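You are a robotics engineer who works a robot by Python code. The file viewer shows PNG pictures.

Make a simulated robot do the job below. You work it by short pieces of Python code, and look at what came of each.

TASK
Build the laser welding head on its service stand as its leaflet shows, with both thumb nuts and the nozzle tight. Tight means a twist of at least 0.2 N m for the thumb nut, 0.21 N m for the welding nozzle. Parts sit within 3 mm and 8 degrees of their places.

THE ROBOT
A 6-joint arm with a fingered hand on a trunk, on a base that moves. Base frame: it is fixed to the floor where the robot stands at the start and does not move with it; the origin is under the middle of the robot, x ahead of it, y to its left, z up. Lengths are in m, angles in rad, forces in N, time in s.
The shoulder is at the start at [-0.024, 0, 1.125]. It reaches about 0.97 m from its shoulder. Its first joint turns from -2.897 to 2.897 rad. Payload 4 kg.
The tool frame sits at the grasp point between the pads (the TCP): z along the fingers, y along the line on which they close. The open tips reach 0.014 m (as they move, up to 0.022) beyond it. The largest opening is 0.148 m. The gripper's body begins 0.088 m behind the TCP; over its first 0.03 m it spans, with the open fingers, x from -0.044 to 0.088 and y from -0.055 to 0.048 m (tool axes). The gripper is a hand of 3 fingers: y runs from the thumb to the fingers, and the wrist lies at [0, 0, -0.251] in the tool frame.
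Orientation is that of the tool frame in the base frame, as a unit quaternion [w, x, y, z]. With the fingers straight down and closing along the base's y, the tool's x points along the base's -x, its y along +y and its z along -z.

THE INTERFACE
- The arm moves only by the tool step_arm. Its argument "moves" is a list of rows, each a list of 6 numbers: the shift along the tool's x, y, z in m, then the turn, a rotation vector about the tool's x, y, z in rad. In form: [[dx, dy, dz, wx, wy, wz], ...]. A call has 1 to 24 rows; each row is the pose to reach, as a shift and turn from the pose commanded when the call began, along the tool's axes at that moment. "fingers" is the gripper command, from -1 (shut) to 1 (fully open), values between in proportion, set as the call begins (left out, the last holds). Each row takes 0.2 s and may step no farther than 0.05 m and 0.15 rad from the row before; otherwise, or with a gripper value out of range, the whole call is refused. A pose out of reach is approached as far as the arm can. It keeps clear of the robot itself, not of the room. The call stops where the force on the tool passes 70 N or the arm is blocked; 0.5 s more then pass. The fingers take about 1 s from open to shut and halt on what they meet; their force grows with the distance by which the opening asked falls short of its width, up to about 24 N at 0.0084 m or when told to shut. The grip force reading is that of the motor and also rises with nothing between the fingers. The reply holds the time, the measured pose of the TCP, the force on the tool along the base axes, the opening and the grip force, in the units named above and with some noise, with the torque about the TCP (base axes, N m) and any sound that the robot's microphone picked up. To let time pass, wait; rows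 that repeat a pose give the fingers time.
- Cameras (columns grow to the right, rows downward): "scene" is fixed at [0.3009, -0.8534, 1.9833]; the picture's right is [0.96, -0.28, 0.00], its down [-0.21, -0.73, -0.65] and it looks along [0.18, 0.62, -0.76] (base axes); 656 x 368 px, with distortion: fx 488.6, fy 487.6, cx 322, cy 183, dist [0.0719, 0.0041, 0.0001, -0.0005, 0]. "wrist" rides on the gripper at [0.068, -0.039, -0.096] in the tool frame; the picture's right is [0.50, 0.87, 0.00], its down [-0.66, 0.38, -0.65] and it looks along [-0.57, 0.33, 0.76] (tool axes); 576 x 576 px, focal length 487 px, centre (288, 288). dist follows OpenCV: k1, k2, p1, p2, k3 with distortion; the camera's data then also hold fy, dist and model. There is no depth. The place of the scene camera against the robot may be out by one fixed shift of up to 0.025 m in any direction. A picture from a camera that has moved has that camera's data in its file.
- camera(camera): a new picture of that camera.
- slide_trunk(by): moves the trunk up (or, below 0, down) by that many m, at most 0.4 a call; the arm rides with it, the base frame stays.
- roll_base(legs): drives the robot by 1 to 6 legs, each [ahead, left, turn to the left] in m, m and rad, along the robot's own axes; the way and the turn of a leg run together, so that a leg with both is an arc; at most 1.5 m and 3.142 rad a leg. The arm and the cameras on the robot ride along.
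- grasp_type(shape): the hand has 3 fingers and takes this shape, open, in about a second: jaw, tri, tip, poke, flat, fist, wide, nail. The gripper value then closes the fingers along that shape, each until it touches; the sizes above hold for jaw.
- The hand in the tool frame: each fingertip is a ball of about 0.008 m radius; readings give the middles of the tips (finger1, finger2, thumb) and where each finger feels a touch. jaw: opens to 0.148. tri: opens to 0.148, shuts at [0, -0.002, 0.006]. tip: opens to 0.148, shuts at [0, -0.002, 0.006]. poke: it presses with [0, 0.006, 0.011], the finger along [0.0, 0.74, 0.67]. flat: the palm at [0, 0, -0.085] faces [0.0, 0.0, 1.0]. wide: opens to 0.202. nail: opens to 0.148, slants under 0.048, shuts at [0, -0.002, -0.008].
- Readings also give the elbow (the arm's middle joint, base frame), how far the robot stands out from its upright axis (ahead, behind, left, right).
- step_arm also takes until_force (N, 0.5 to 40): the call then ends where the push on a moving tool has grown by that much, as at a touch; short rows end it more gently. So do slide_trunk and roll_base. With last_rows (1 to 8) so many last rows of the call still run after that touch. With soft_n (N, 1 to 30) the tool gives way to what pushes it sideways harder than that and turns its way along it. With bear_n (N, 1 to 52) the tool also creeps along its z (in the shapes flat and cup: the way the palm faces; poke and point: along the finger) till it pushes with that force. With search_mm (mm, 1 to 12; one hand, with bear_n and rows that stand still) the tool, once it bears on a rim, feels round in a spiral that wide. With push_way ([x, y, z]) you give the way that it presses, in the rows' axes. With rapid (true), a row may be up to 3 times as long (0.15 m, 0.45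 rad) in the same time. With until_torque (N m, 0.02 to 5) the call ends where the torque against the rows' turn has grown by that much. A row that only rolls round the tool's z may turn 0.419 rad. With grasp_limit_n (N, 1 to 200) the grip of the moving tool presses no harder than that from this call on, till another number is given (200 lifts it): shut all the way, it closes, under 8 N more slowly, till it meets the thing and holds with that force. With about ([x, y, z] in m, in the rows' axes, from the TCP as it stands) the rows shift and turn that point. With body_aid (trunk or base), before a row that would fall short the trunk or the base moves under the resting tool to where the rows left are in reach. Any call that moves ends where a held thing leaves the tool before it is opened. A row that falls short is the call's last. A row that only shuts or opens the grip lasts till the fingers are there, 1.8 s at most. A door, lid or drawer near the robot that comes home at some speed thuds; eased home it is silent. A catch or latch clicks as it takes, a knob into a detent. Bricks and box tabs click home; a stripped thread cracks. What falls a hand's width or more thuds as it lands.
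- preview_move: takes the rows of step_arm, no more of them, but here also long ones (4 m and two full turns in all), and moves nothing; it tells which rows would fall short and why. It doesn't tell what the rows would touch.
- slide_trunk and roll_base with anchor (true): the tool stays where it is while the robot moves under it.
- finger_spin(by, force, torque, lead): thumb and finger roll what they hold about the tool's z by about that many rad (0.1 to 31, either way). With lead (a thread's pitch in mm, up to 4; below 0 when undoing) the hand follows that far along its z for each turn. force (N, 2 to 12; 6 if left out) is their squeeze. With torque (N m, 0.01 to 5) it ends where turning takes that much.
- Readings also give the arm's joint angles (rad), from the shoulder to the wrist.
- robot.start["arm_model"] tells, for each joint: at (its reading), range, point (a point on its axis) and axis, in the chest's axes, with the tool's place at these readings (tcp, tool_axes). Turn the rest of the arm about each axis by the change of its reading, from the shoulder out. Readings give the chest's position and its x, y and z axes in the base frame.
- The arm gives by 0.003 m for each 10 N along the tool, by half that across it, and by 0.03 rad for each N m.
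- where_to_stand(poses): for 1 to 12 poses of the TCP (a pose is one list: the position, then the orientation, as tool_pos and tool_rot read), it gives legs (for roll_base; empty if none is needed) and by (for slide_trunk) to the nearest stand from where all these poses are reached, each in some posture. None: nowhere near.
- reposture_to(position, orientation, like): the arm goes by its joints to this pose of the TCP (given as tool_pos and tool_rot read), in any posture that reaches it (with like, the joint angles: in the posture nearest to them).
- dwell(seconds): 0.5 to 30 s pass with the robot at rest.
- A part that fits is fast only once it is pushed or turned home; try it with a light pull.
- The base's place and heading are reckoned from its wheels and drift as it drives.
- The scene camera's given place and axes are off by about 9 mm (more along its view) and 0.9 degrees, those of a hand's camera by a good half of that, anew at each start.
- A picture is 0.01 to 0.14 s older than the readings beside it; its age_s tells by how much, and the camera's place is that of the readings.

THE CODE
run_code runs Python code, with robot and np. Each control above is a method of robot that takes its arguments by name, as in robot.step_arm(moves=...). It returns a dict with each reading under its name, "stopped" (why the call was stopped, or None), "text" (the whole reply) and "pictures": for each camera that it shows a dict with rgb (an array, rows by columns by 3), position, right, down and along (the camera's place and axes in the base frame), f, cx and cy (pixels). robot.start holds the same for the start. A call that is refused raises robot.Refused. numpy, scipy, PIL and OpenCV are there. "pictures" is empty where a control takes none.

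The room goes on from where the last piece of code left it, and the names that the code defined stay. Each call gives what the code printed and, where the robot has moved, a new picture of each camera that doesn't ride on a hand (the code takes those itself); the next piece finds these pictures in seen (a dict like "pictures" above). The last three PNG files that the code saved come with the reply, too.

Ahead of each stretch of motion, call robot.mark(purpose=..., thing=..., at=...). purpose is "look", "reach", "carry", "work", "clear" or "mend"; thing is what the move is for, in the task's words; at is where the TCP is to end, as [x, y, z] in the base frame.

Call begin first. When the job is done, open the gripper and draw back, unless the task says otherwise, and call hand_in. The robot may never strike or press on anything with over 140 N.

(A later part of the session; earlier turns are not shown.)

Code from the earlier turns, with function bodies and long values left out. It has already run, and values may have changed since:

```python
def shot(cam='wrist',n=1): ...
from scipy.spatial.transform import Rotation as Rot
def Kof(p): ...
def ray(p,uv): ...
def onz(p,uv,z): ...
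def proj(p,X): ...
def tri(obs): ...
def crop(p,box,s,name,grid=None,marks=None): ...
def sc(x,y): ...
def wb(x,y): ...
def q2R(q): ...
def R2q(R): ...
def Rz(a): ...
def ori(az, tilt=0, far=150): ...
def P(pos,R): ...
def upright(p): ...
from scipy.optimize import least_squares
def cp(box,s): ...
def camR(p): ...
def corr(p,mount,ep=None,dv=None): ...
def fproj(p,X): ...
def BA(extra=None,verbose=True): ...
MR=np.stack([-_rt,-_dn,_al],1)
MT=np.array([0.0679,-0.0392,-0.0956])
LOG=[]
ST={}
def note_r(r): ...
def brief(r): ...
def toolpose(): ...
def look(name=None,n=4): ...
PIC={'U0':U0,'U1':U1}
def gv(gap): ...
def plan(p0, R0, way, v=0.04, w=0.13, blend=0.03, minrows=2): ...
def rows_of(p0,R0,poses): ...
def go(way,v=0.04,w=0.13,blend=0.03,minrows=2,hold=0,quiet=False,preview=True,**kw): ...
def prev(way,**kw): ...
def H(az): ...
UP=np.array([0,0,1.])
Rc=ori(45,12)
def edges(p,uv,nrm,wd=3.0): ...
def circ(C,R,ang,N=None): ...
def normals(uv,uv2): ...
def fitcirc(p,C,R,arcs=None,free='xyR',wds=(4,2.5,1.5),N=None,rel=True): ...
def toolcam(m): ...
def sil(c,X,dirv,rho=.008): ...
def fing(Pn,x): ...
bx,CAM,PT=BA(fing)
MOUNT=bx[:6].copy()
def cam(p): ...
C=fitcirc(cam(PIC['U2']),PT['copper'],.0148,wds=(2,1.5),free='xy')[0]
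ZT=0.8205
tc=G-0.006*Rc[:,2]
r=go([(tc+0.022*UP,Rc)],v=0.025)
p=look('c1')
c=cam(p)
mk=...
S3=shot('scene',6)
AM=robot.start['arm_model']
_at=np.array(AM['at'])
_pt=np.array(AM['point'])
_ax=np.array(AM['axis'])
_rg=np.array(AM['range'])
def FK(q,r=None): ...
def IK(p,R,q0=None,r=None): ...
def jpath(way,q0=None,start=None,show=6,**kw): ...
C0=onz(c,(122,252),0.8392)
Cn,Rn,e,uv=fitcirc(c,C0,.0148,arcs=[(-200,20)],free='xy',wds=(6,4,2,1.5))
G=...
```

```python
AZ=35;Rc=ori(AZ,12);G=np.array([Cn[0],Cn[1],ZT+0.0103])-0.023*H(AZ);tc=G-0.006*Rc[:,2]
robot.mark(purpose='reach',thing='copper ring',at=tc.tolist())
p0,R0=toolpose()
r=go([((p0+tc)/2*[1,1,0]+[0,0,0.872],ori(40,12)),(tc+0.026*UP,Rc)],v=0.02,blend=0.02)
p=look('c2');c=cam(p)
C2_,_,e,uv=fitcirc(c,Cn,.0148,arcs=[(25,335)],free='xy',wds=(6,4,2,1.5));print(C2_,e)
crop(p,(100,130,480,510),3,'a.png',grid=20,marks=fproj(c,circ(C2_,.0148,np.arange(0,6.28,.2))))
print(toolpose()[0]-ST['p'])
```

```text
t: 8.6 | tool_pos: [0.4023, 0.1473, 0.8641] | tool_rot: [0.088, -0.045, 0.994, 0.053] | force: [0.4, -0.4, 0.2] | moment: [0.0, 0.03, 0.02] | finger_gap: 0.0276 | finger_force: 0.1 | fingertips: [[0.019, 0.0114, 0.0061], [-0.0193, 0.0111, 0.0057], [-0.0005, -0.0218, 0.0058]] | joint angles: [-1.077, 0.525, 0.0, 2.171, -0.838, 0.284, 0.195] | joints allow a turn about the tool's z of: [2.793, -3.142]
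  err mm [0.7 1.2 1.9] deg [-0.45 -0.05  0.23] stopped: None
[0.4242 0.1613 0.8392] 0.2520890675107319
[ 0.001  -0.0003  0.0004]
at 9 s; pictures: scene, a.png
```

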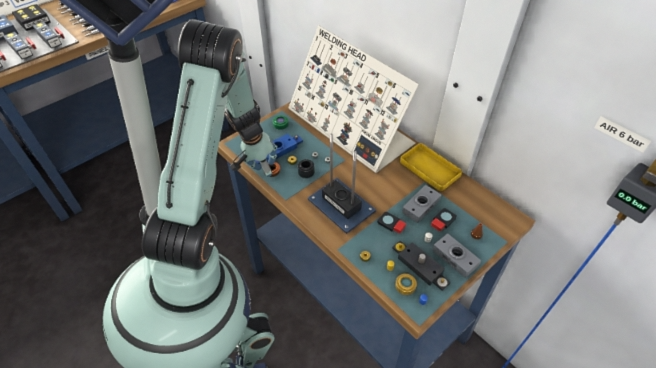

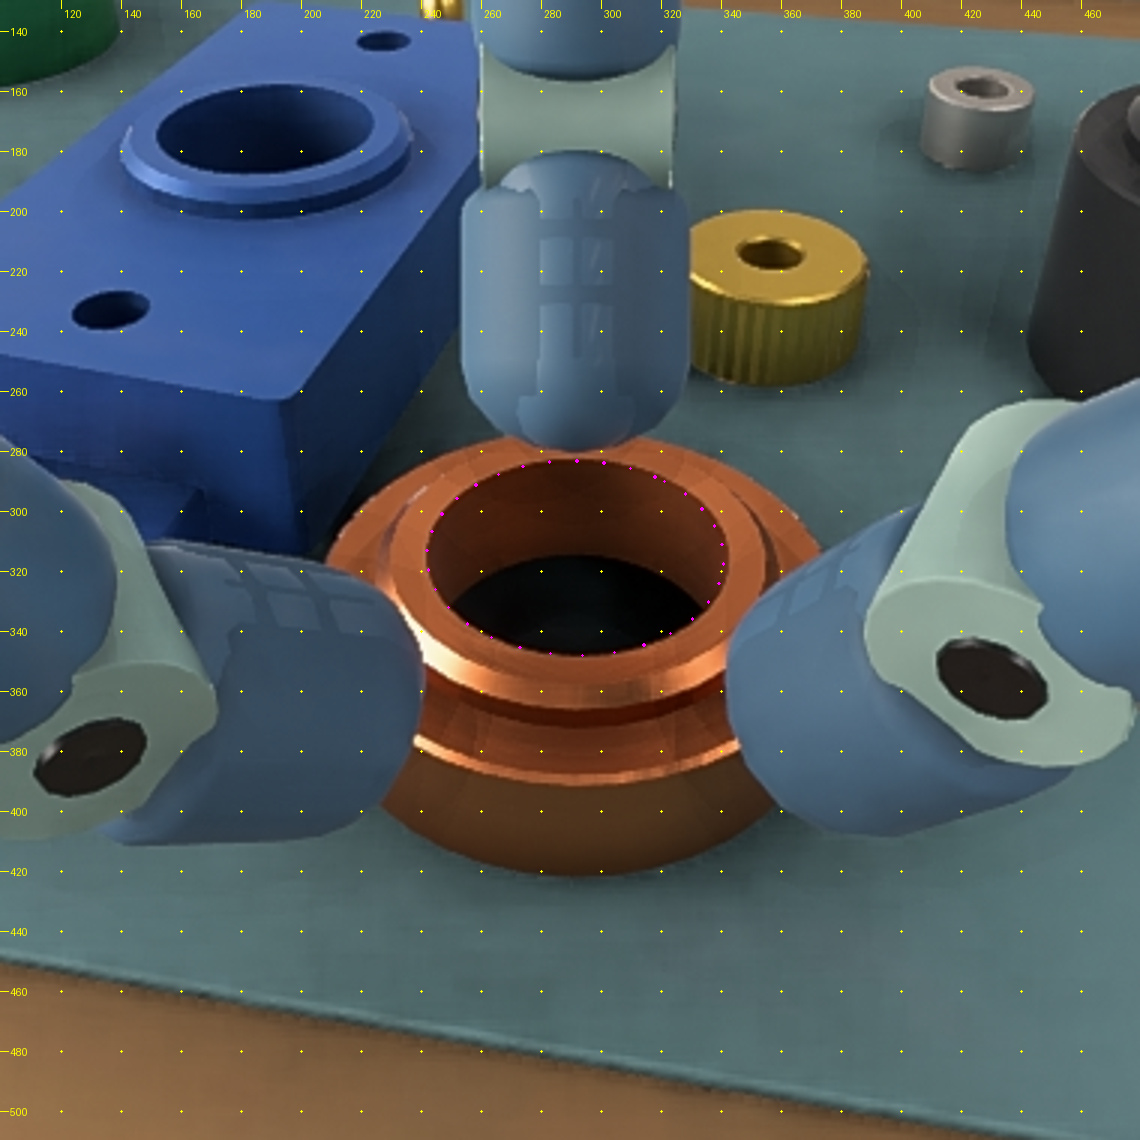

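```python
def orth(B):
    u,s,vt=np.linalg.svd(B);return u@vt
def camat(p,pos,R):
    q=dict(p);M=orth(R)@MR;q['position']=pos+orth(R)@MT;q['right'],q['down'],q['along']=M.T;return corr(q,MOUNT)
def camtool(p):
    R=camR(p)@MR.T;return p['position']-R@MT,R
for nm,lg,tgt in [('c1',LOG[-2],None),('c2',LOG[-1],(tc+0.026*UP,Rc))]:
    p=PIC[nm];cands={'cam':camtool(p),'read':(np.array(lg['tool_pos']),q2R(lg['tool_rot'])),'fk':FK(lg['joint angles'],lg)}
    if tgt:cands['cmd']=tgt
    c=cam(p);ob={}
    for n,R in [('black',.0148),('blueC',.0148),('nut1',.004),('sp1',.004),('blueH1',.004),('blueH2',.004)]:
        uv=fproj(c,PT[n])[0]
        if (uv<20).any() or uv[0]>470:continue
        C_,_,e,uv=fitcirc(c,PT[n],R,free='xy',wds=(5,3,1.5))
        if e<.3:ob[n]=uv
    for k,(a,B) in cands.items():
        cc=camat(p,a,B);print(nm,k,a,np.degrees(Rot.from_matrix(orth(B)@cands['cam'][1].T).as_rotvec()).round(2),{n:np.round(fproj(cc,PT[n])[0]-ob[n],1).tolist() for n in ob})
```

```text
c1 cam [0.4262 0.0833 0.8592] [-0.  0.  0.] {'black': [0.6, -0.2], 'blueC': [0.7, -0.6], 'nut1': [0.4, -0.5], 'sp1': [1.4, -0.4], 'blueH1': [0.9, -0.3], 'blueH2': [0.9, -0.4]}
c1 read [0.4258 0.0835 0.8606] [ 0.08  0.1  -0.07] {'black': [1.0, 2.8], 'blueC': [2.3, 2.6], 'nut1': [1.5, 2.3], 'sp1': [1.8, 1.8], 'blueH1': [3.1, 3.3], 'blueH2': [1.9, 2.4]}
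c1 fk [0.4262 0.0839 0.8584] [ 0.04  0.03 -0.1 ] {'black': [2.0, -1.9], 'blueC': [0.7, -1.6], 'nut1': [1.0, -1.6], 'sp1': [2.1, -1.6], 'blueH1': [0.7, -1.2], 'blueH2': [0.9, -1.4]}
c2 cam [0.4033 0.147  0.8645] [ 0. -0.  0.] {'blueC': [0.8, 3.1], 'nut1': [-0.5, 3.2], 'sp1': [-4.1, -1.8], 'blueH1': [2.5, 3.5], 'blueH2': [1.0, 2.8]}
c2 read [0.4023 0.1473 0.8641] [ 0.07  0.05 -0.08] {'blueC': [2.7, 1.7], 'nut1': [1.2, 1.4], 'sp1': [-3.0, -3.4], 'blueH1': [5.0, 1.8], 'blueH2': [2.4, 1.6]}
c2 fk [0.4035 0.1482 0.8634] [ 0.23 -0.06 -0.01] {'blueC': [2.5, 2.5], 'nut1': [2.3, 2.3], 'sp1': [-1.6, -2.7], 'blueH1': [4.2, 2.9], 'blueH2': [2.6, 2.4]}
c2 cmd [0.4026 0.1458 0.8627] [ 0.45  0.05 -0.23] {'blueC': [-1.2, -0.5], 'nut1': [-2.2, -1.9], 'sp1': [-6.0, -6.2], 'blueH1': [0.7, -0.9], 'blueH2': [-1.0, -0.1]}
at 9 s; pictures: none, as the robot has not moved
```

```python
G=np.array([C2_[0],C2_[1],ZT+0.0103])-0.0235*H(AZ);tc=G-0.006*Rc[:,2]
r=go([(tc-0.003*UP,Rc)],v=0.006,until_force=3)
p=look('c3');crop(p,(100,130,480,510),3,'a.png',grid=20)
pp,RR=toolpose();print(pp,(pp+p['tips']@RR.T))
```

```text
t: 10.5 | tool_pos: [0.4023, 0.1479, 0.8413] | tool_rot: [0.09, -0.042, 0.993, 0.057] | force: [-0.4, 0.7, 1.0] | moment: [0.03, 0.02, -0.02] | finger_gap: 0.0277 | finger_force: 0.1 | fingertips: [[0.019, 0.0114, 0.0061], [-0.0193, 0.0111, 0.0057], [-0.0005, -0.0218, 0.0058]] | touch: [[0.0207, 0.0066, 0.0151], -, [0.0056, -0.0235, 0.0147]] | joint angles: [-1.068, 0.585, 0.0, 2.171, -1.038, 0.241, 0.4] | joints allow a turn about the tool's z of: [2.618, -3.316] | stopped in row 7: the force on the tool changed by as much as was asked; the commanded pose now lies on the row's line, as far along as the tool got
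  err mm [-0.5  0.   5.3] deg [ 0.04 -0.15 -0.2 ] stopped: stopped in row 7: the force on the tool changed by as much as was asked; the commanded pose now lies on the row's line, as far along as the tool got
[0.4035 0.1472 0.8389] [[0.3849 0.1578 0.8307]
 [0.4224 0.1602 0.838 ]
 [0.407  0.1263 0.8311]]
at 11 s; pictures: scene, a.png
```

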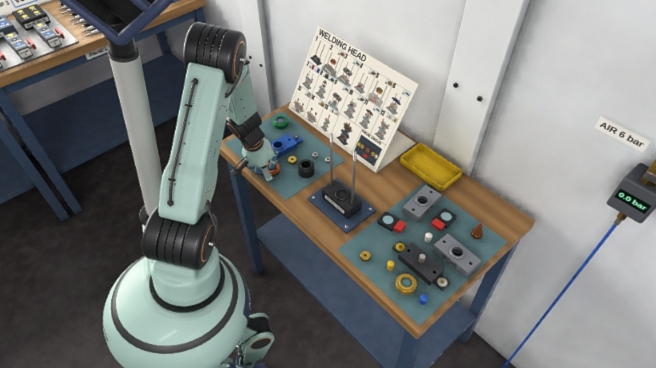

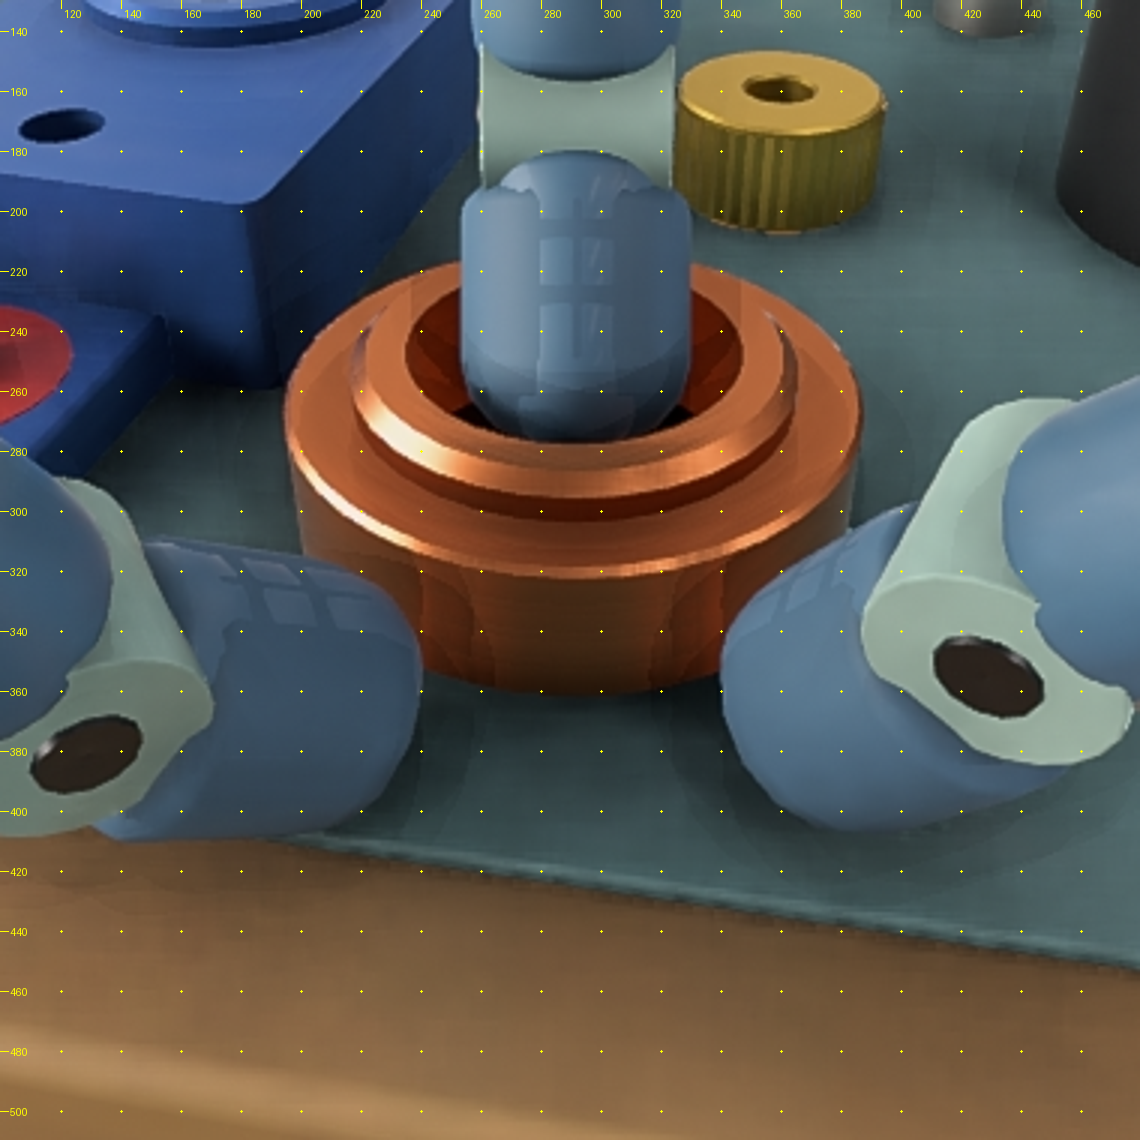

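```python
def grip(val,limit=None,**kw):
    if limit: kw['grasp_limit_n']=limit
    r=robot.step_arm(moves=[[0]*6],fingers=val,**kw);note_r(r);brief(r);return r
ZT=0.821
r=grip(-1,12)
p=look('c4');crop(p,(100,130,480,510),3,'a.png',grid=20)
```

```text
t: 11.2 | tool_pos: [0.4036, 0.1473, 0.8403] | tool_rot: [0.09, -0.042, 0.993, 0.057] | force: [-0.2, -0.8, 1.1] | mean force: [-0.11, 0.14, 0.58] | moment: [-0.02, 0.02, -0.05] | finger_gap: 0.0124 | finger_force: 1.5 | fingertips: [[0.0133, 0.0077, 0.0062], [-0.0125, 0.0072, 0.0067], [-0.0002, -0.016, 0.0055]] | touch: [[0.0061, 0.0091, 0.0081], [-0.0068, 0.0039, 0.0046], [-0.0039, -0.011, 0.0084]] | joint angles: [-1.07, 0.586, 0.0, 2.169, -1.033, 0.243, 0.396] | joints allow a turn about the tool's z of: [2.618, -3.316]
at 11 s; pictures: scene, a.png
```

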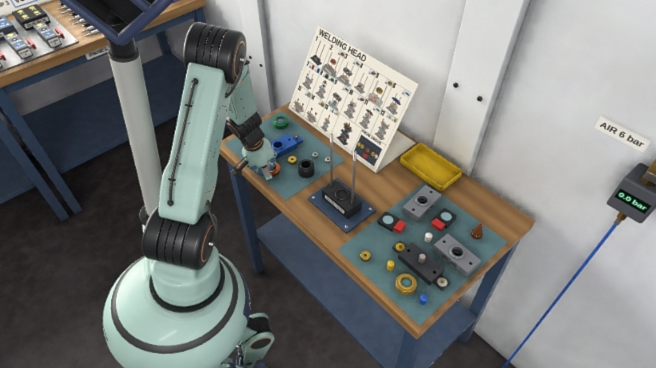

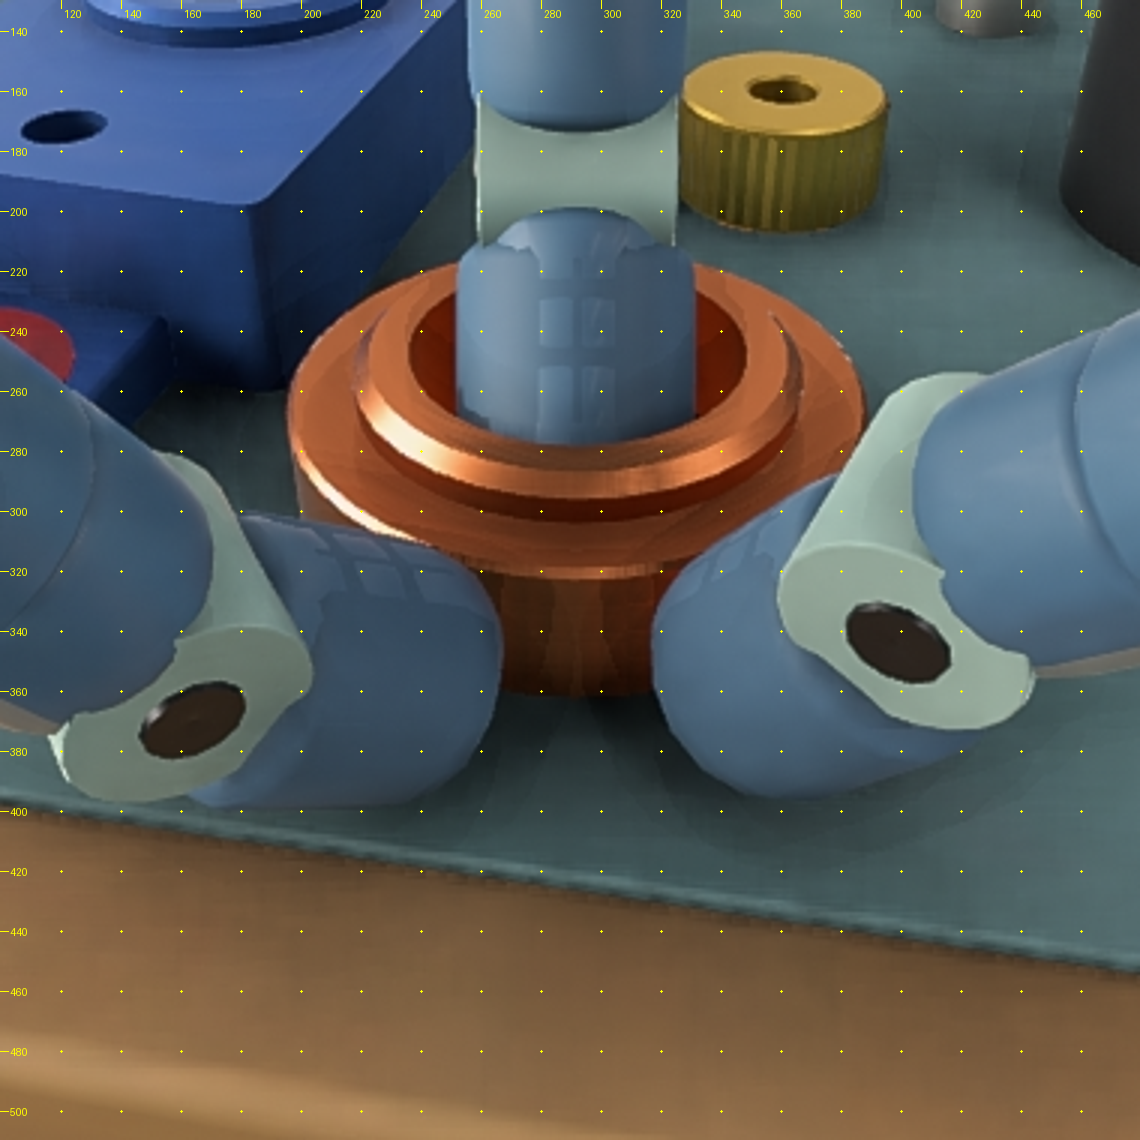

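```python
robot.mark(purpose='carry',thing='copper ring',at=[0.566,-0.046,0.887])
p0,R0=toolpose()
r=robot.step_arm(moves=rows_of(p0,R0,[(p0+h*UP,R0) for h in (0,0.002,0.006,0.014,0.024,0.03)]));note_r(r);brief(r)
p=look('c5');crop(p,(100,130,480,510),3,'a.png',grid=20)
```

```text
t: 12.9 | tool_pos: [0.4029, 0.1477, 0.8698] | tool_rot: [0.089, -0.041, 0.994, 0.057] | force: [0.4, 0.1, -1.3] | moment: [0.0, 0.03, 0.01] | finger_gap: 0.0128 | finger_force: 12.2 | fingertips: [[0.0083, 0.0037, 0.0036], [-0.0129, 0.0062, 0.0053], [0.0002, -0.0096, 0.0038]] | touch: [[0.0031, 0.0061, 0.0079], [-0.0088, 0.0042, 0.0038], [-0.0044, -0.0068, 0.0039]] | joint angles: [-1.077, 0.51, 0.0, 2.178, -0.824, 0.286, 0.188] | joints allow a turn about the tool's z of: [2.793, -3.142]
at 13 s; pictures: scene, a.png
```

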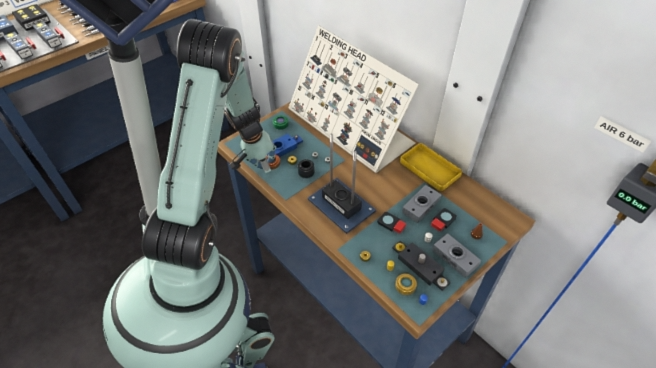

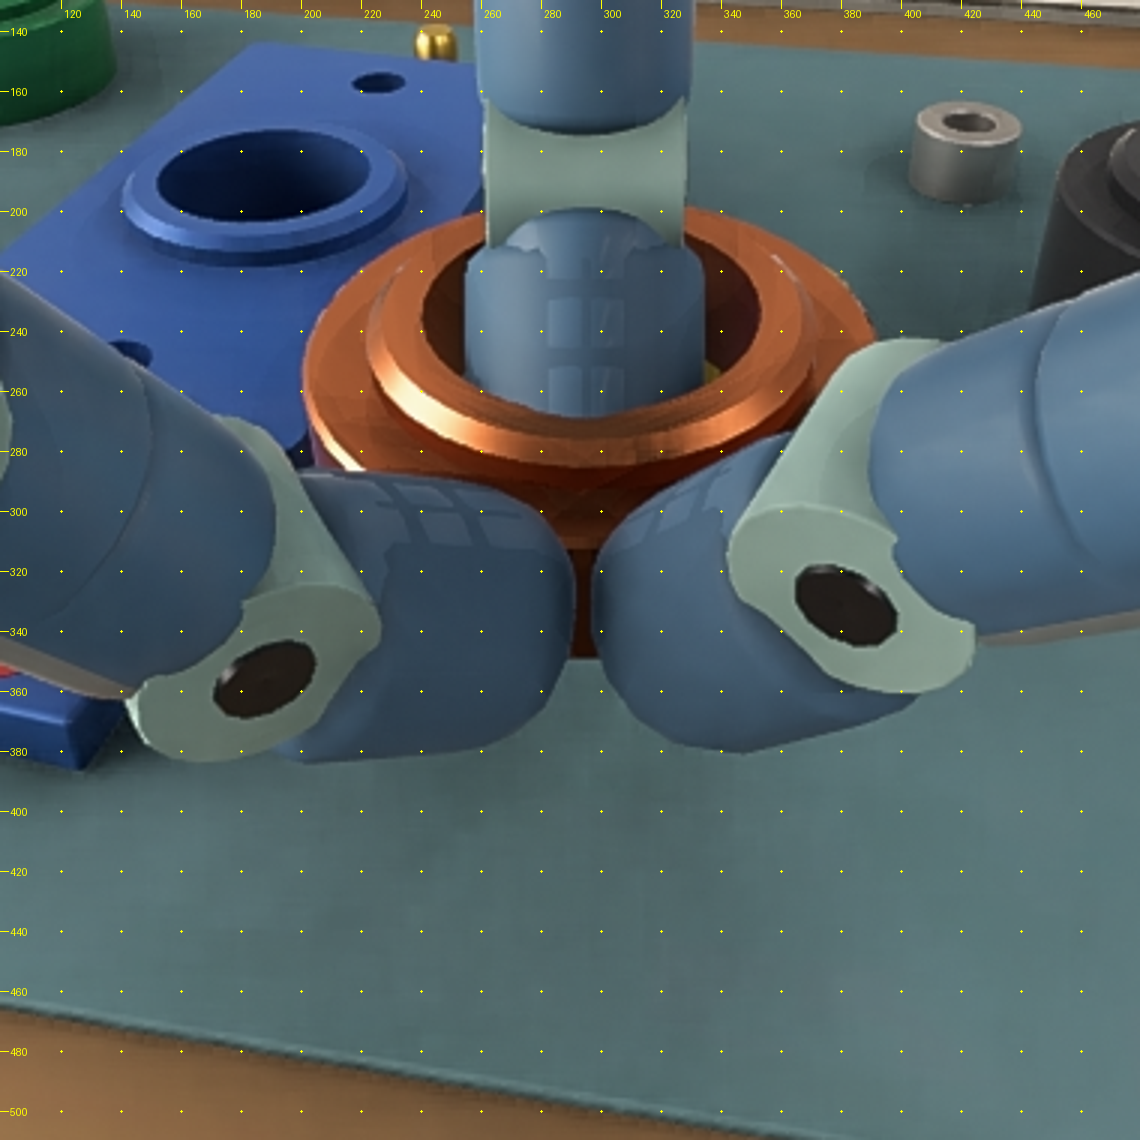

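```python
def curve_c(R,z,arcs,a0=0,step=4,c=(0,0)):
    ang=np.radians(np.concatenate([np.arange(a,b,step) for a,b in arcs])+a0)
    f=lambda a:np.stack([c[0]+R*np.cos(a),c[1]+R*np.sin(a),z+0*a],1)
    return f(ang),f(ang+.01)
def curve_l(a,b,n=15):
    a=np.array(a,float);b=np.array(b,float);t=np.linspace(0,1,n)[:,None];Pp=a+(b-a)*t
    return Pp,Pp+(b-a)*.001
def fitpose(c,t,R,curves,free=(0,1,2,3,4),wds=(6,4,2.5,1.5),name=None,box=(100,130,480,510),s=3,prior=None):
    A=np.vstack([k[0] for k in curves]);B=np.vstack([k[1] for k in curves]);free=list(free);x=np.zeros(6)
    def T(x): return t+x[:3],R@Rot.from_rotvec(x[3:]).as_matrix()
    def pr(x,Q): a,b=T(x);return fproj(c,Q@b.T+a)
    for wd in wds:
        uv=pr(x,A);n=normals(uv,pr(x,B));e,w=edges(c,uv,n,wd);w=np.minimum(1,w/np.median(w[w>0]))
        def f(y):
            z=x.copy();z[free]=y;rr=w*((pr(z,A)-e)*n).sum(1)
            return rr if prior is None else np.concatenate([rr,z/np.array(prior)*.3])
        sl=least_squares(f,x[free],loss='cauchy',f_scale=max(.35,wd/6),x_scale=np.array([1e-3]*3+[.02]*3)[free]);x[free]=sl.x
    sd=np.sqrt(np.diag(np.linalg.pinv(sl.jac.T@sl.jac)))*.5
    if name: crop(c,box,s,name,grid=20,marks=pr(x,A))
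    a,b=T(x);print('fit',a,'rot',np.degrees(x[3:]).round(2),'med',np.median(abs(sl.fun)).round(2),'p80',np.percentile(abs(sl.fun),80).round(2),'sd',sd.round(4))
    return a,b
# calibrate ring model on the picture where it stands on the mat
c=cam(PIC['c3']);Cq,Rq,e,_=fitcirc(c,C2_,.0148,arcs=[(60,300)],free='xy',wds=(6,3,1.5));print(Cq,e)
for nm,dz,R,arcs in [('bore',0,.0148,[(60,300)]),('chamf top',0,.0183,[(100,260)]),('chamf low',-.0015,.02,[(120,240)]),('collar foot',-.004,.02,[(130,230)]),('flange out',-.0045,.026,[(35,95),(265,325),(130,230)])]:
    print(nm,fitcirc(c,Cq+[0,0,dz],R,arcs=arcs,free='zR',wds=(3,2,1.2))[:3])
c=cam(PIC['c5']);pp,RR=camtool(PIC['c5'])
ringc=lambda:[curve_c(.0148,0,[(55,305)]),curve_c(.0183,0,[(110,250)]),curve_c(.02,-.0015,[(120,240)]),curve_c(.026,-.0046,[(30,95),(290,330)])]
t0=onz(c,(297,236),0.872)
tr,Rr=fitpose(c,t0,Rz(AZ)@Rot.from_euler('y',-8,degrees=True).as_matrix(),ringc(),name='a.png',box=(170,170,420,370),s=5)
print(Rr[:,2],RR.T@(tr-pp),RR.T@Rr[:,2])
```

```text
[0.4227 0.1606 0.8392] 0.08296833768934704
bore (array([0.4227, 0.1606, 0.8392]), np.float64(0.014818913500835107), 0.10419174925212445)
chamf top (array([0.4227, 0.1606, 0.8393]), np.float64(0.01840413106636874), 0.06285339443222682)
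chamf low (array([0.4227, 0.1606, 0.8378]), np.float64(0.02000759651584159), 0.07678183303898933)
collar foot (array([0.4227, 0.1606, 0.8353]), np.float64(0.01988162572309354), 0.05756393267363274)
flange out (array([0.4227, 0.1606, 0.8347]), np.float64(0.025928218429111537), 0.09095314120001738)
fit [0.4219 0.1584 0.8748] rot [-0.54  1.11  0.  ] med 0.09 p80 0.53 sd [0.0003 0.0002 0.0003 0.0034 0.0049]
[-0.1037 -0.0611  0.9927] [-0.0197  0.0093  0.0005] [-0.0738  0.0535 -0.9958]
at 13 s; pictures: a.png
```

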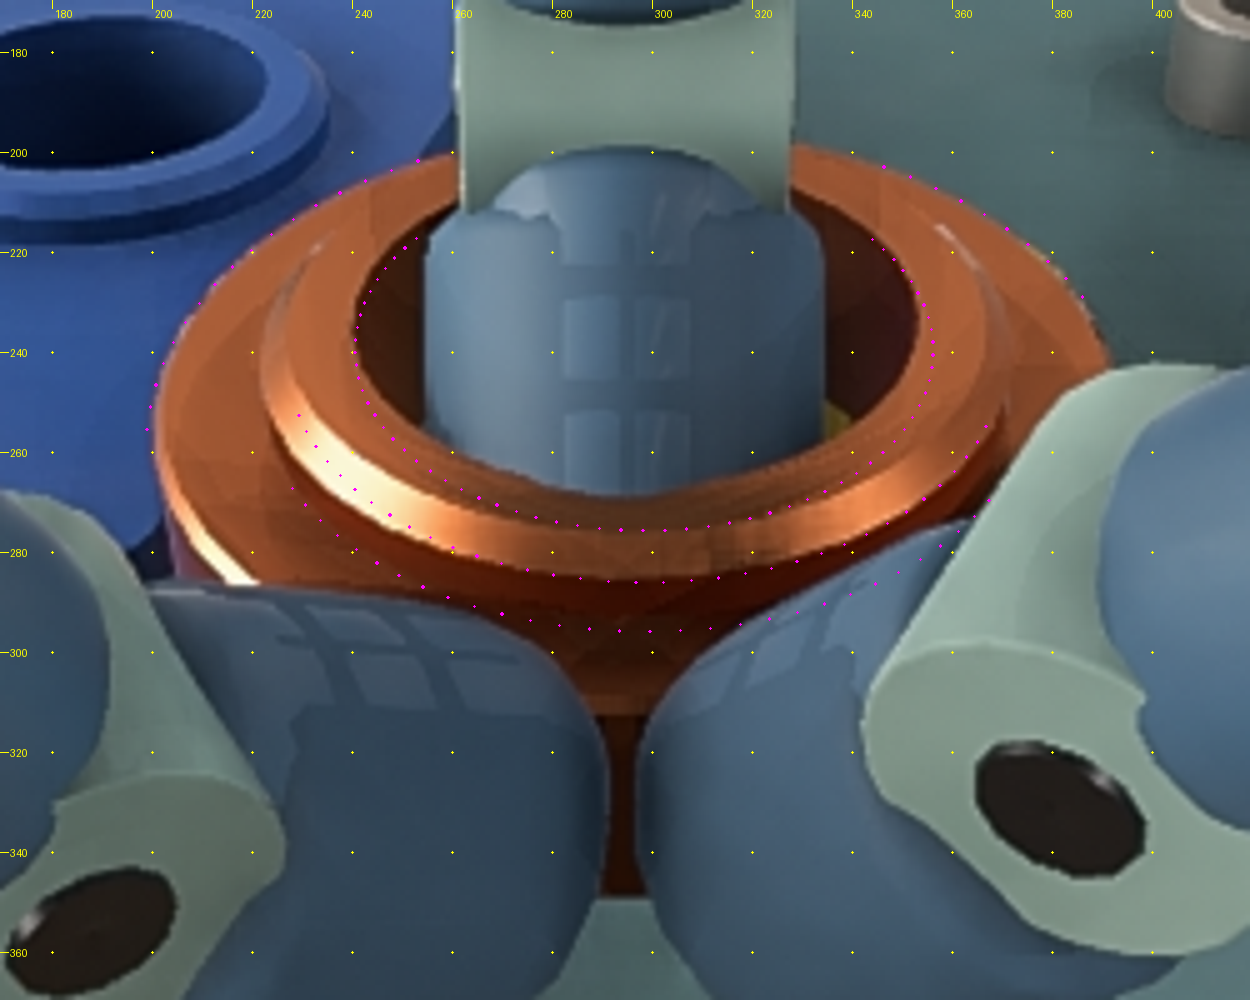

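```python
def seed(c,t,R,items,free=(0,1,2,3,4),prior=None):
    # items: (Rad,z,[uv...]) circle points, or ('p',xyz,uv) point, or ('l',a,b,[uv]) line
    x=np.zeros(6);free=list(free)
    def f(y):
        z=x.copy();z[free]=y;a=t+z[:3];B=R@Rot.from_rotvec(z[3:]).as_matrix();o=[]
        for it in items:
            if it[0]=='p': o+=list(fproj(c,a+B@np.array(it[1]))[0]-it[2])
            elif it[0]=='l':
                u=fproj(c,a+np.array([it[1],it[2]])@B.T);d=u[1]-u[0];d/=np.linalg.norm(d)
                o+=[(np.array(q)-u[0])@[d[1],-d[0]] for q in it[3]]
            else:
                cx=it[3] if len(it)>3 else (0,0)
                an=np.linspace(0,2*np.pi,721);u=fproj(c,a+np.stack([cx[0]+it[0]*np.cos(an),cx[1]+it[0]*np.sin(an),it[1]+0*an],1)@B.T)
                for q in it[2]:
                    i=np.argmin(((u[:-1]-q)**2).sum(1));d=u[i+1]-u[i];d/=np.linalg.norm(d);o.append((q-u[i])@[d[1],-d[0]])
        if prior is not None:o+=list(z/np.array(prior)*.5)
        return np.array(o)
    s=least_squares(f,x[free],x_scale=np.array([1e-3]*3+[.02]*3)[free],diff_step=None);x[free]=s.x
    print('seed rms',np.sqrt(np.mean(s.fun**2)).round(2))
    return t+x[:3],R@Rot.from_rotvec(x[3:]).as_matrix()
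K=cp((170,170),5);KK=lambda L:[np.array(K(*q)) for q in L]
tr,Rr=seed(c,tr,Rr,[(.0148,0,KK([(353,325),(918,320),(628,495),(420,225),(850,215),(420,425)])),(.02,-.0015,KK([(632,577),(260,360)])),(.026,-.0046,KK([(153,440),(400,170),(900,175),(1080,310),(625,714)]))])
ringc=lambda:[curve_c(.0148,0,[(55,305)]),curve_c(.0184,0,[(110,250)]),curve_c(.02,-.0015,[(130,230)]),curve_c(.0259,-.0046,[(30,95),(290,330)])]
tr,Rr=fitpose(c,tr,Rr,ringc(),wds=(2,1.5,1.2),name='a.png',box=(170,170,420,370),s=5)
print(Rr[:,2],np.degrees(np.arccos(Rr[2,2])),RR.T@(tr-pp),RR.T@Rr[:,2])
```

```text
seed rms 0.67
fit [0.4247 0.1608 0.8742] rot [-0.42  0.16  0.  ] med 0.15 p80 0.23 sd [0.0002 0.0001 0.0001 0.0022 0.0033]
[-0.0681 -0.0223  0.9974] 4.107465304161238 [-0.0225  0.0114  0.0019] [-0.1124  0.089  -0.9897]
at 13 s; pictures: a.png
```

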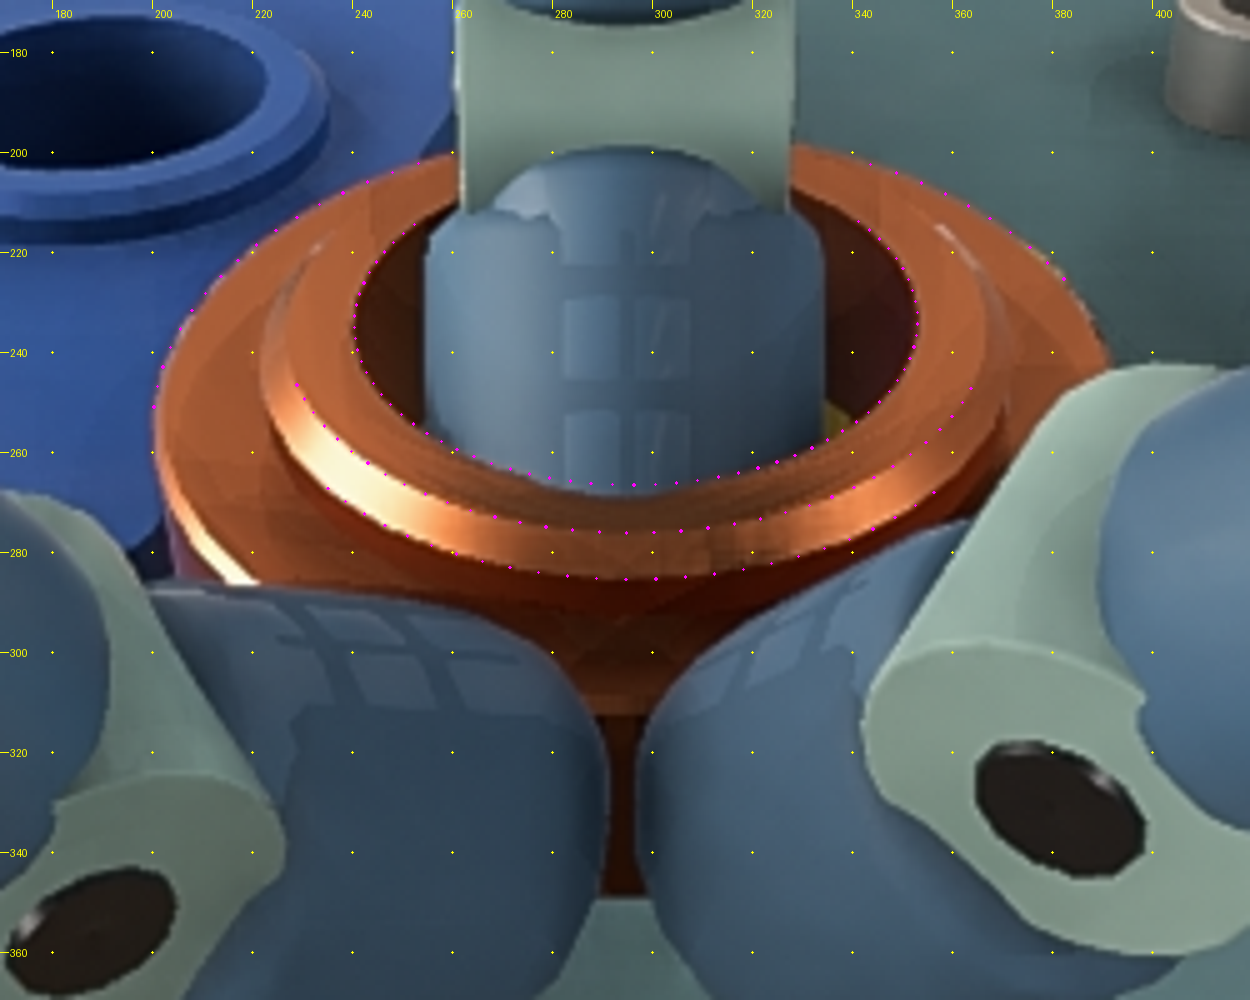

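```python
SC=np.array([0.5884,-0.0352,0.8683]);SAZ=24.8
U_=H(SAZ);V_=H(SAZ+90)
def align(a,b):
    v=np.cross(a,b);s=np.linalg.norm(v);return np.eye(3) if s<1e-9 else Rot.from_rotvec(v/s*np.arctan2(s,a@b)).as_matrix()
def level(nt,az,lean=0,far=150):
    R=ori(az,10,far);n=UP*np.cos(np.radians(lean))-H(az)*np.sin(np.radians(lean));return align(R@nt,n)@R
tp_=RR.T@(tr-pp);nt_=RR.T@Rr[:,2]
Rp=level(nt_,SAZ,1.0)
top=SC+0.018*UP
hov=top+0.06*UP-Rp@tp_
way=[(np.array([0.43,0.07,0.925]),level(nt_,30,2)),(hov-0.075*U_,Rp),(hov,Rp)]
jpath(way,v=0.035)
r=go(way,v=0.035,blend=0.04)
p=look('c6');c=cam(p);pp,RR=camtool(p)
mk=np.vstack([fproj(c,circ(PT['collar'],.0148,np.arange(0,6.28,.2))),fproj(c,circ(PT['rodL'],.004,np.arange(0,6.28,.5))),fproj(c,circ(PT['rodR'],.004,np.arange(0,6.28,.5))),fproj(c,circ(pp+RR@tp_,.0148,np.arange(0,6.28,.2),RR@nt_))])
crop(p,(0,0,576,576),2.4,'a.png',grid=20,marks=mk)
S3=shot('scene',6);crop(S3,(270,80,410,240),7,'b.png',grid=10)
```

```text
rows 12 bad 0 min|j5| 0.29 max step [0.1  0.07 0.   0.08 0.11 0.04 0.15] end [-0.45  0.27  0.    2.16 -0.09  0.43 -0.95]
t: 15.8 | tool_pos: [0.565, -0.0441, 0.9432] | tool_rot: [0.065, 0.047, 0.996, 0.047] | force: [0.5, 0.2, -2.1] | moment: [0.01, 0.03, 0.01] | finger_gap: 0.0113 | finger_force: 12.0 | fingertips: [[0.0078, 0.0049, 0.0036], [-0.013, 0.0072, 0.0056], [-0.0002, -0.0113, 0.0043]] | touch: [[0.003, 0.0062, 0.0056], [-0.0095, 0.0045, 0.0043], [-0.0037, -0.007, 0.0044]] | joint angles: [-0.452, 0.271, 0.0, 2.164, -0.086, 0.428, -0.96] | joints allow a turn about the tool's z of: [4.014, -2.094]
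  err mm [-1.1 -1.6 -2.5] deg [ 0.13  0.21 -0.09] stopped: None
at 16 s; pictures: scene, a.png, b.png
```

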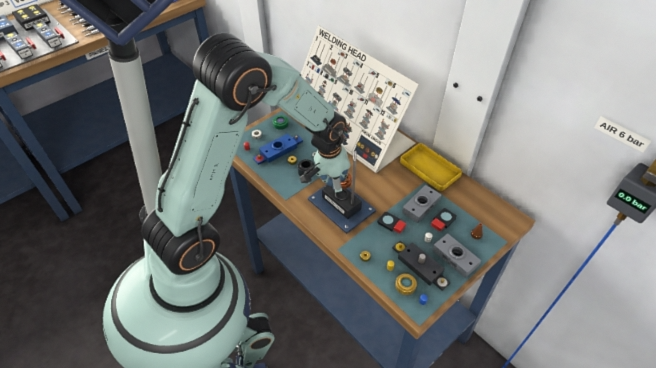

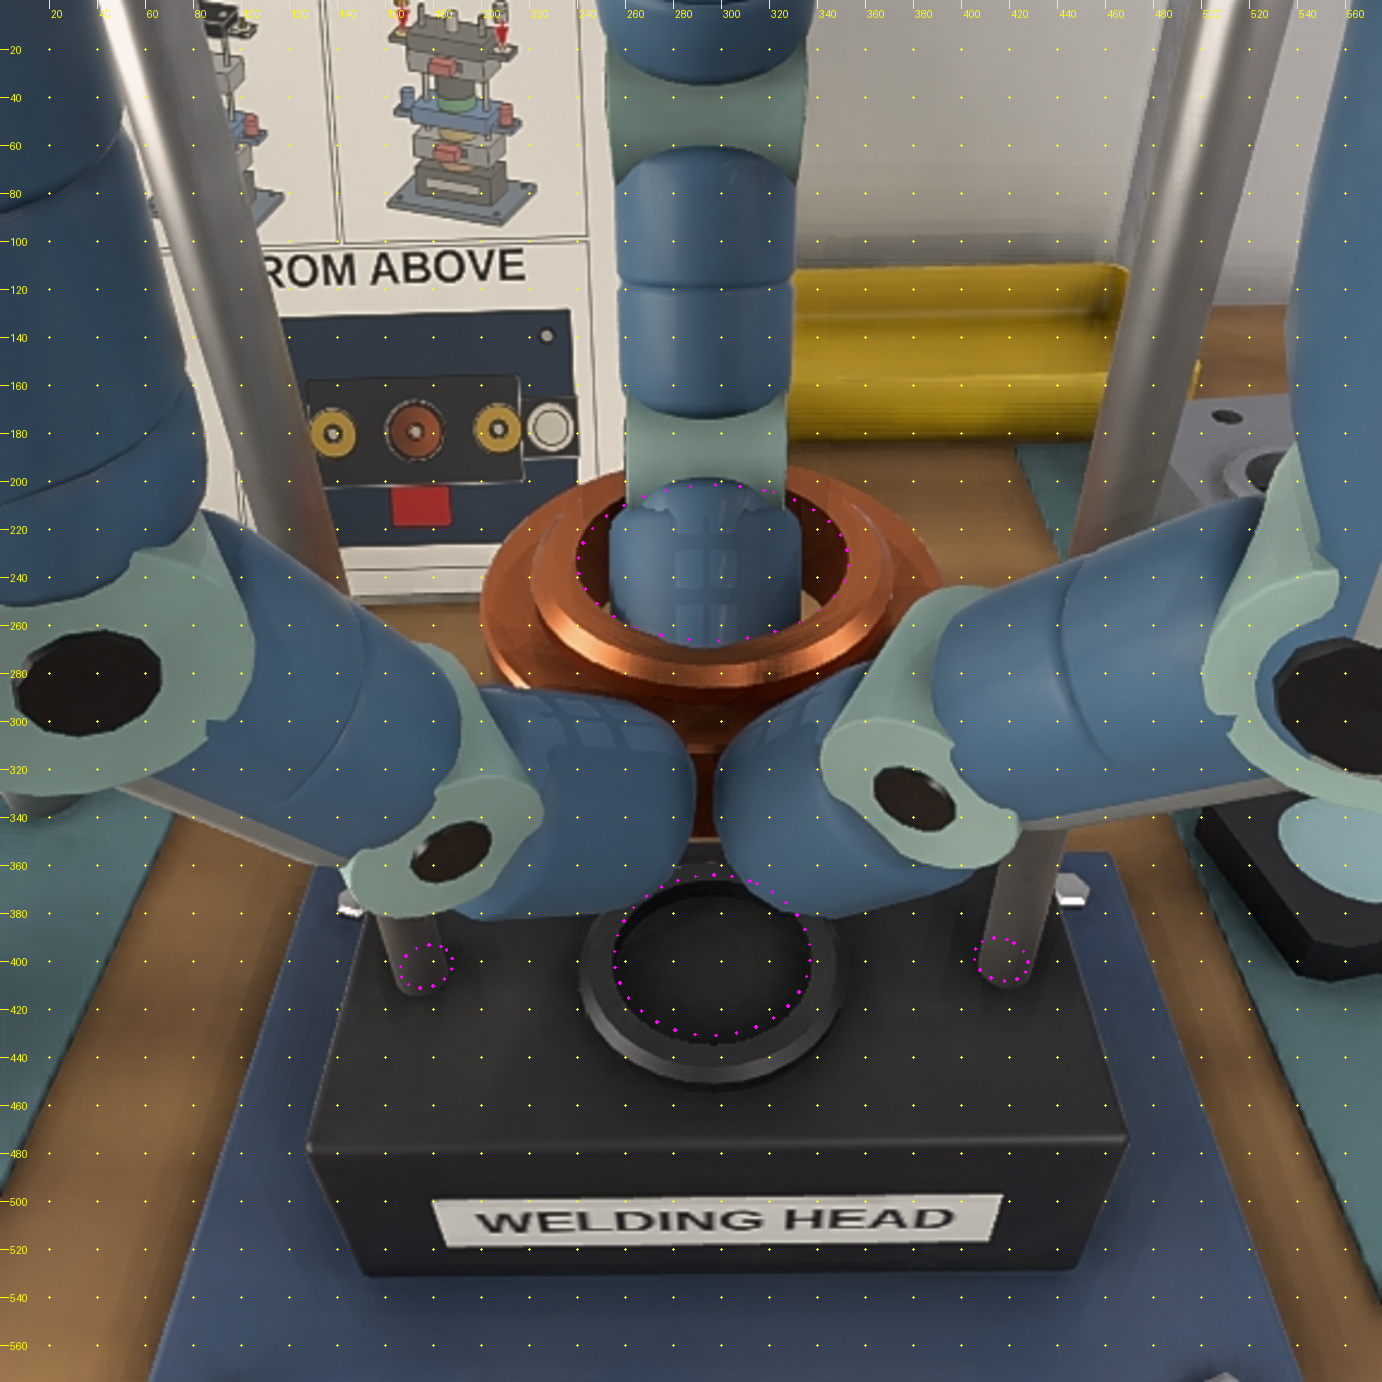

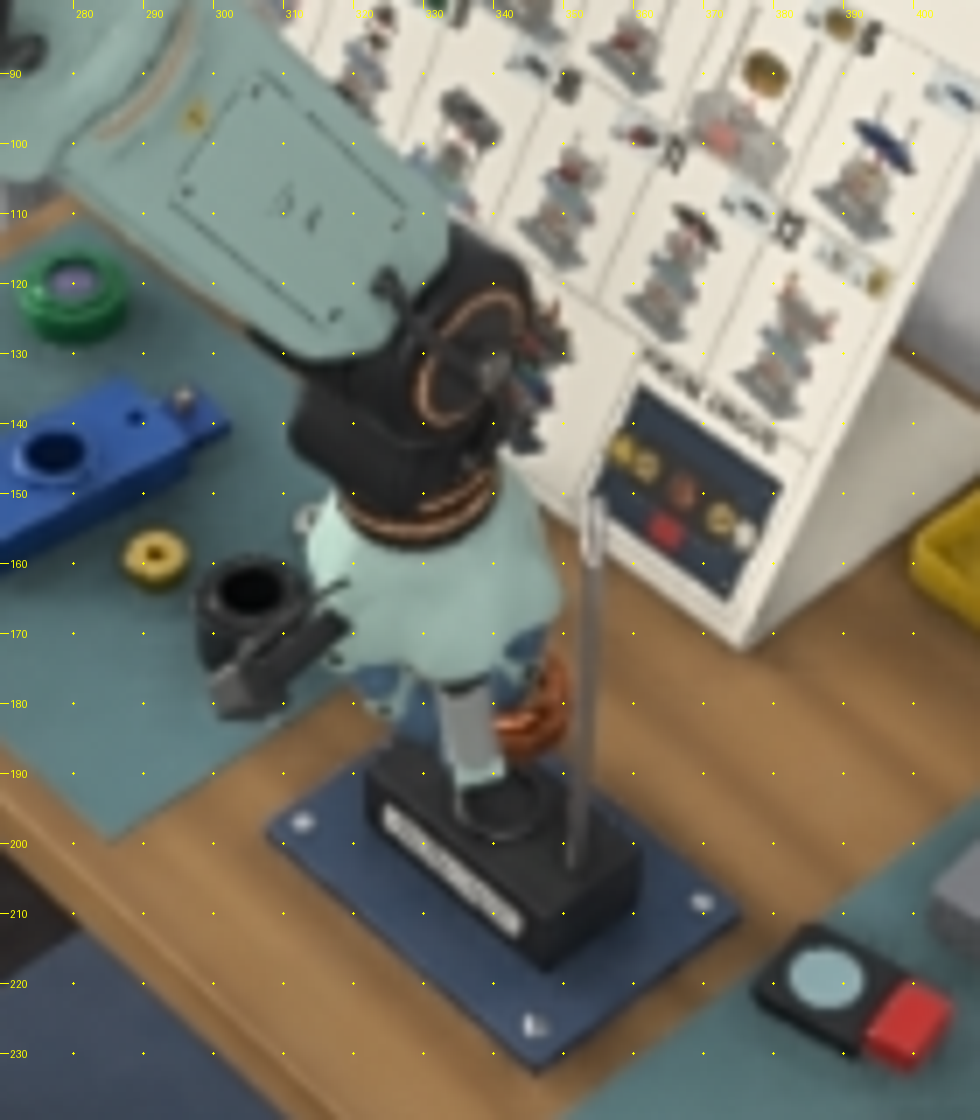

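```python
def rodcurves(c,t,R,rng,Rr=.004,half=.044,n=12):
    # rng: {+1:[(z0,z1,sides)],-1:[...]}
    out=[];cp_=R.T@(c['position']-t)
    for sgn,L in rng.items():
        a=np.array([0,sgn*half,0]);d=(a-cp_)*[1,1,0];D=np.linalg.norm(d);d/=D;e=np.array([-d[1],d[0],0])
        for z0,z1,sides in L:
            for s_ in sides:
                o=a+s_*Rr*e*np.sqrt(1-(Rr/D)**2)-d*Rr*Rr/D;out.append(curve_l(o+[0,0,z0],o+[0,0,z1],n))
    return out
g=dict(c);g['rgb']=(255*(c['rgb']/255.)**0.55).astype(np.uint8)
for Rr_ in (.00375,.004):
  for half in (.044,):
    cur=[curve_c(.0148,.004,[(60,300)]),curve_c(.0184,.004,[(130,230)]),curve_c(.02,.0025,[(130,230)])]+rodcurves(c,SC,Rz(SAZ),{1:[(.075,.115,(-1,)),(0.002,.01,(1,-1))],-1:[(.075,.115,(1,-1)),(0.002,.02,(1,-1))]},Rr_,half)
    ts,Rs=fitpose(g,SC+[0,0,.002],Rz(SAZ),cur,free=(0,1,2,5),wds=(3,2,1.5),name='a.png',box=(40,0,540,480),s=3)
tr,Rr=fitpose(c,pp+RR@tp_,align(UP,RR@nt_)@Rz(SAZ),ringc(),wds=(2,1.5,1.2),name='b.png',box=(170,170,420,370),s=4)
print(Rr[:,2],RR.T@(tr-pp),RR.T@Rr[:,2]);print(pp,ST['p'],FK(ST['r']['joint angles'])[0])
```

```text
fit [ 0.5869 -0.0357  0.8719] rot [ 0.    0.   -1.05] med 0.08 p80 0.38 sd [0.0001 0.0001 0.0002 0.0065]
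fit [ 0.5867 -0.0363  0.8728] rot [0.   0.   0.94] med 0.09 p80 0.38 sd [0.0001 0.0001 0.0002 0.0076]
fit [ 0.5869 -0.0369  0.9445] rot [ 0.26 -2.31  0.  ] med 0.09 p80 0.22 sd [0.0002 0.0001 0.0001 0.0024 0.0034]
[-0.0469 -0.0305  0.9984] [-0.0222  0.0114  0.0011] [-0.08    0.0651 -0.9947]
[ 0.5638 -0.046   0.9417] [ 0.565  -0.0441  0.9432] [ 0.5655 -0.0443  0.9421]
at 16 s; pictures: a.png, b.png
```

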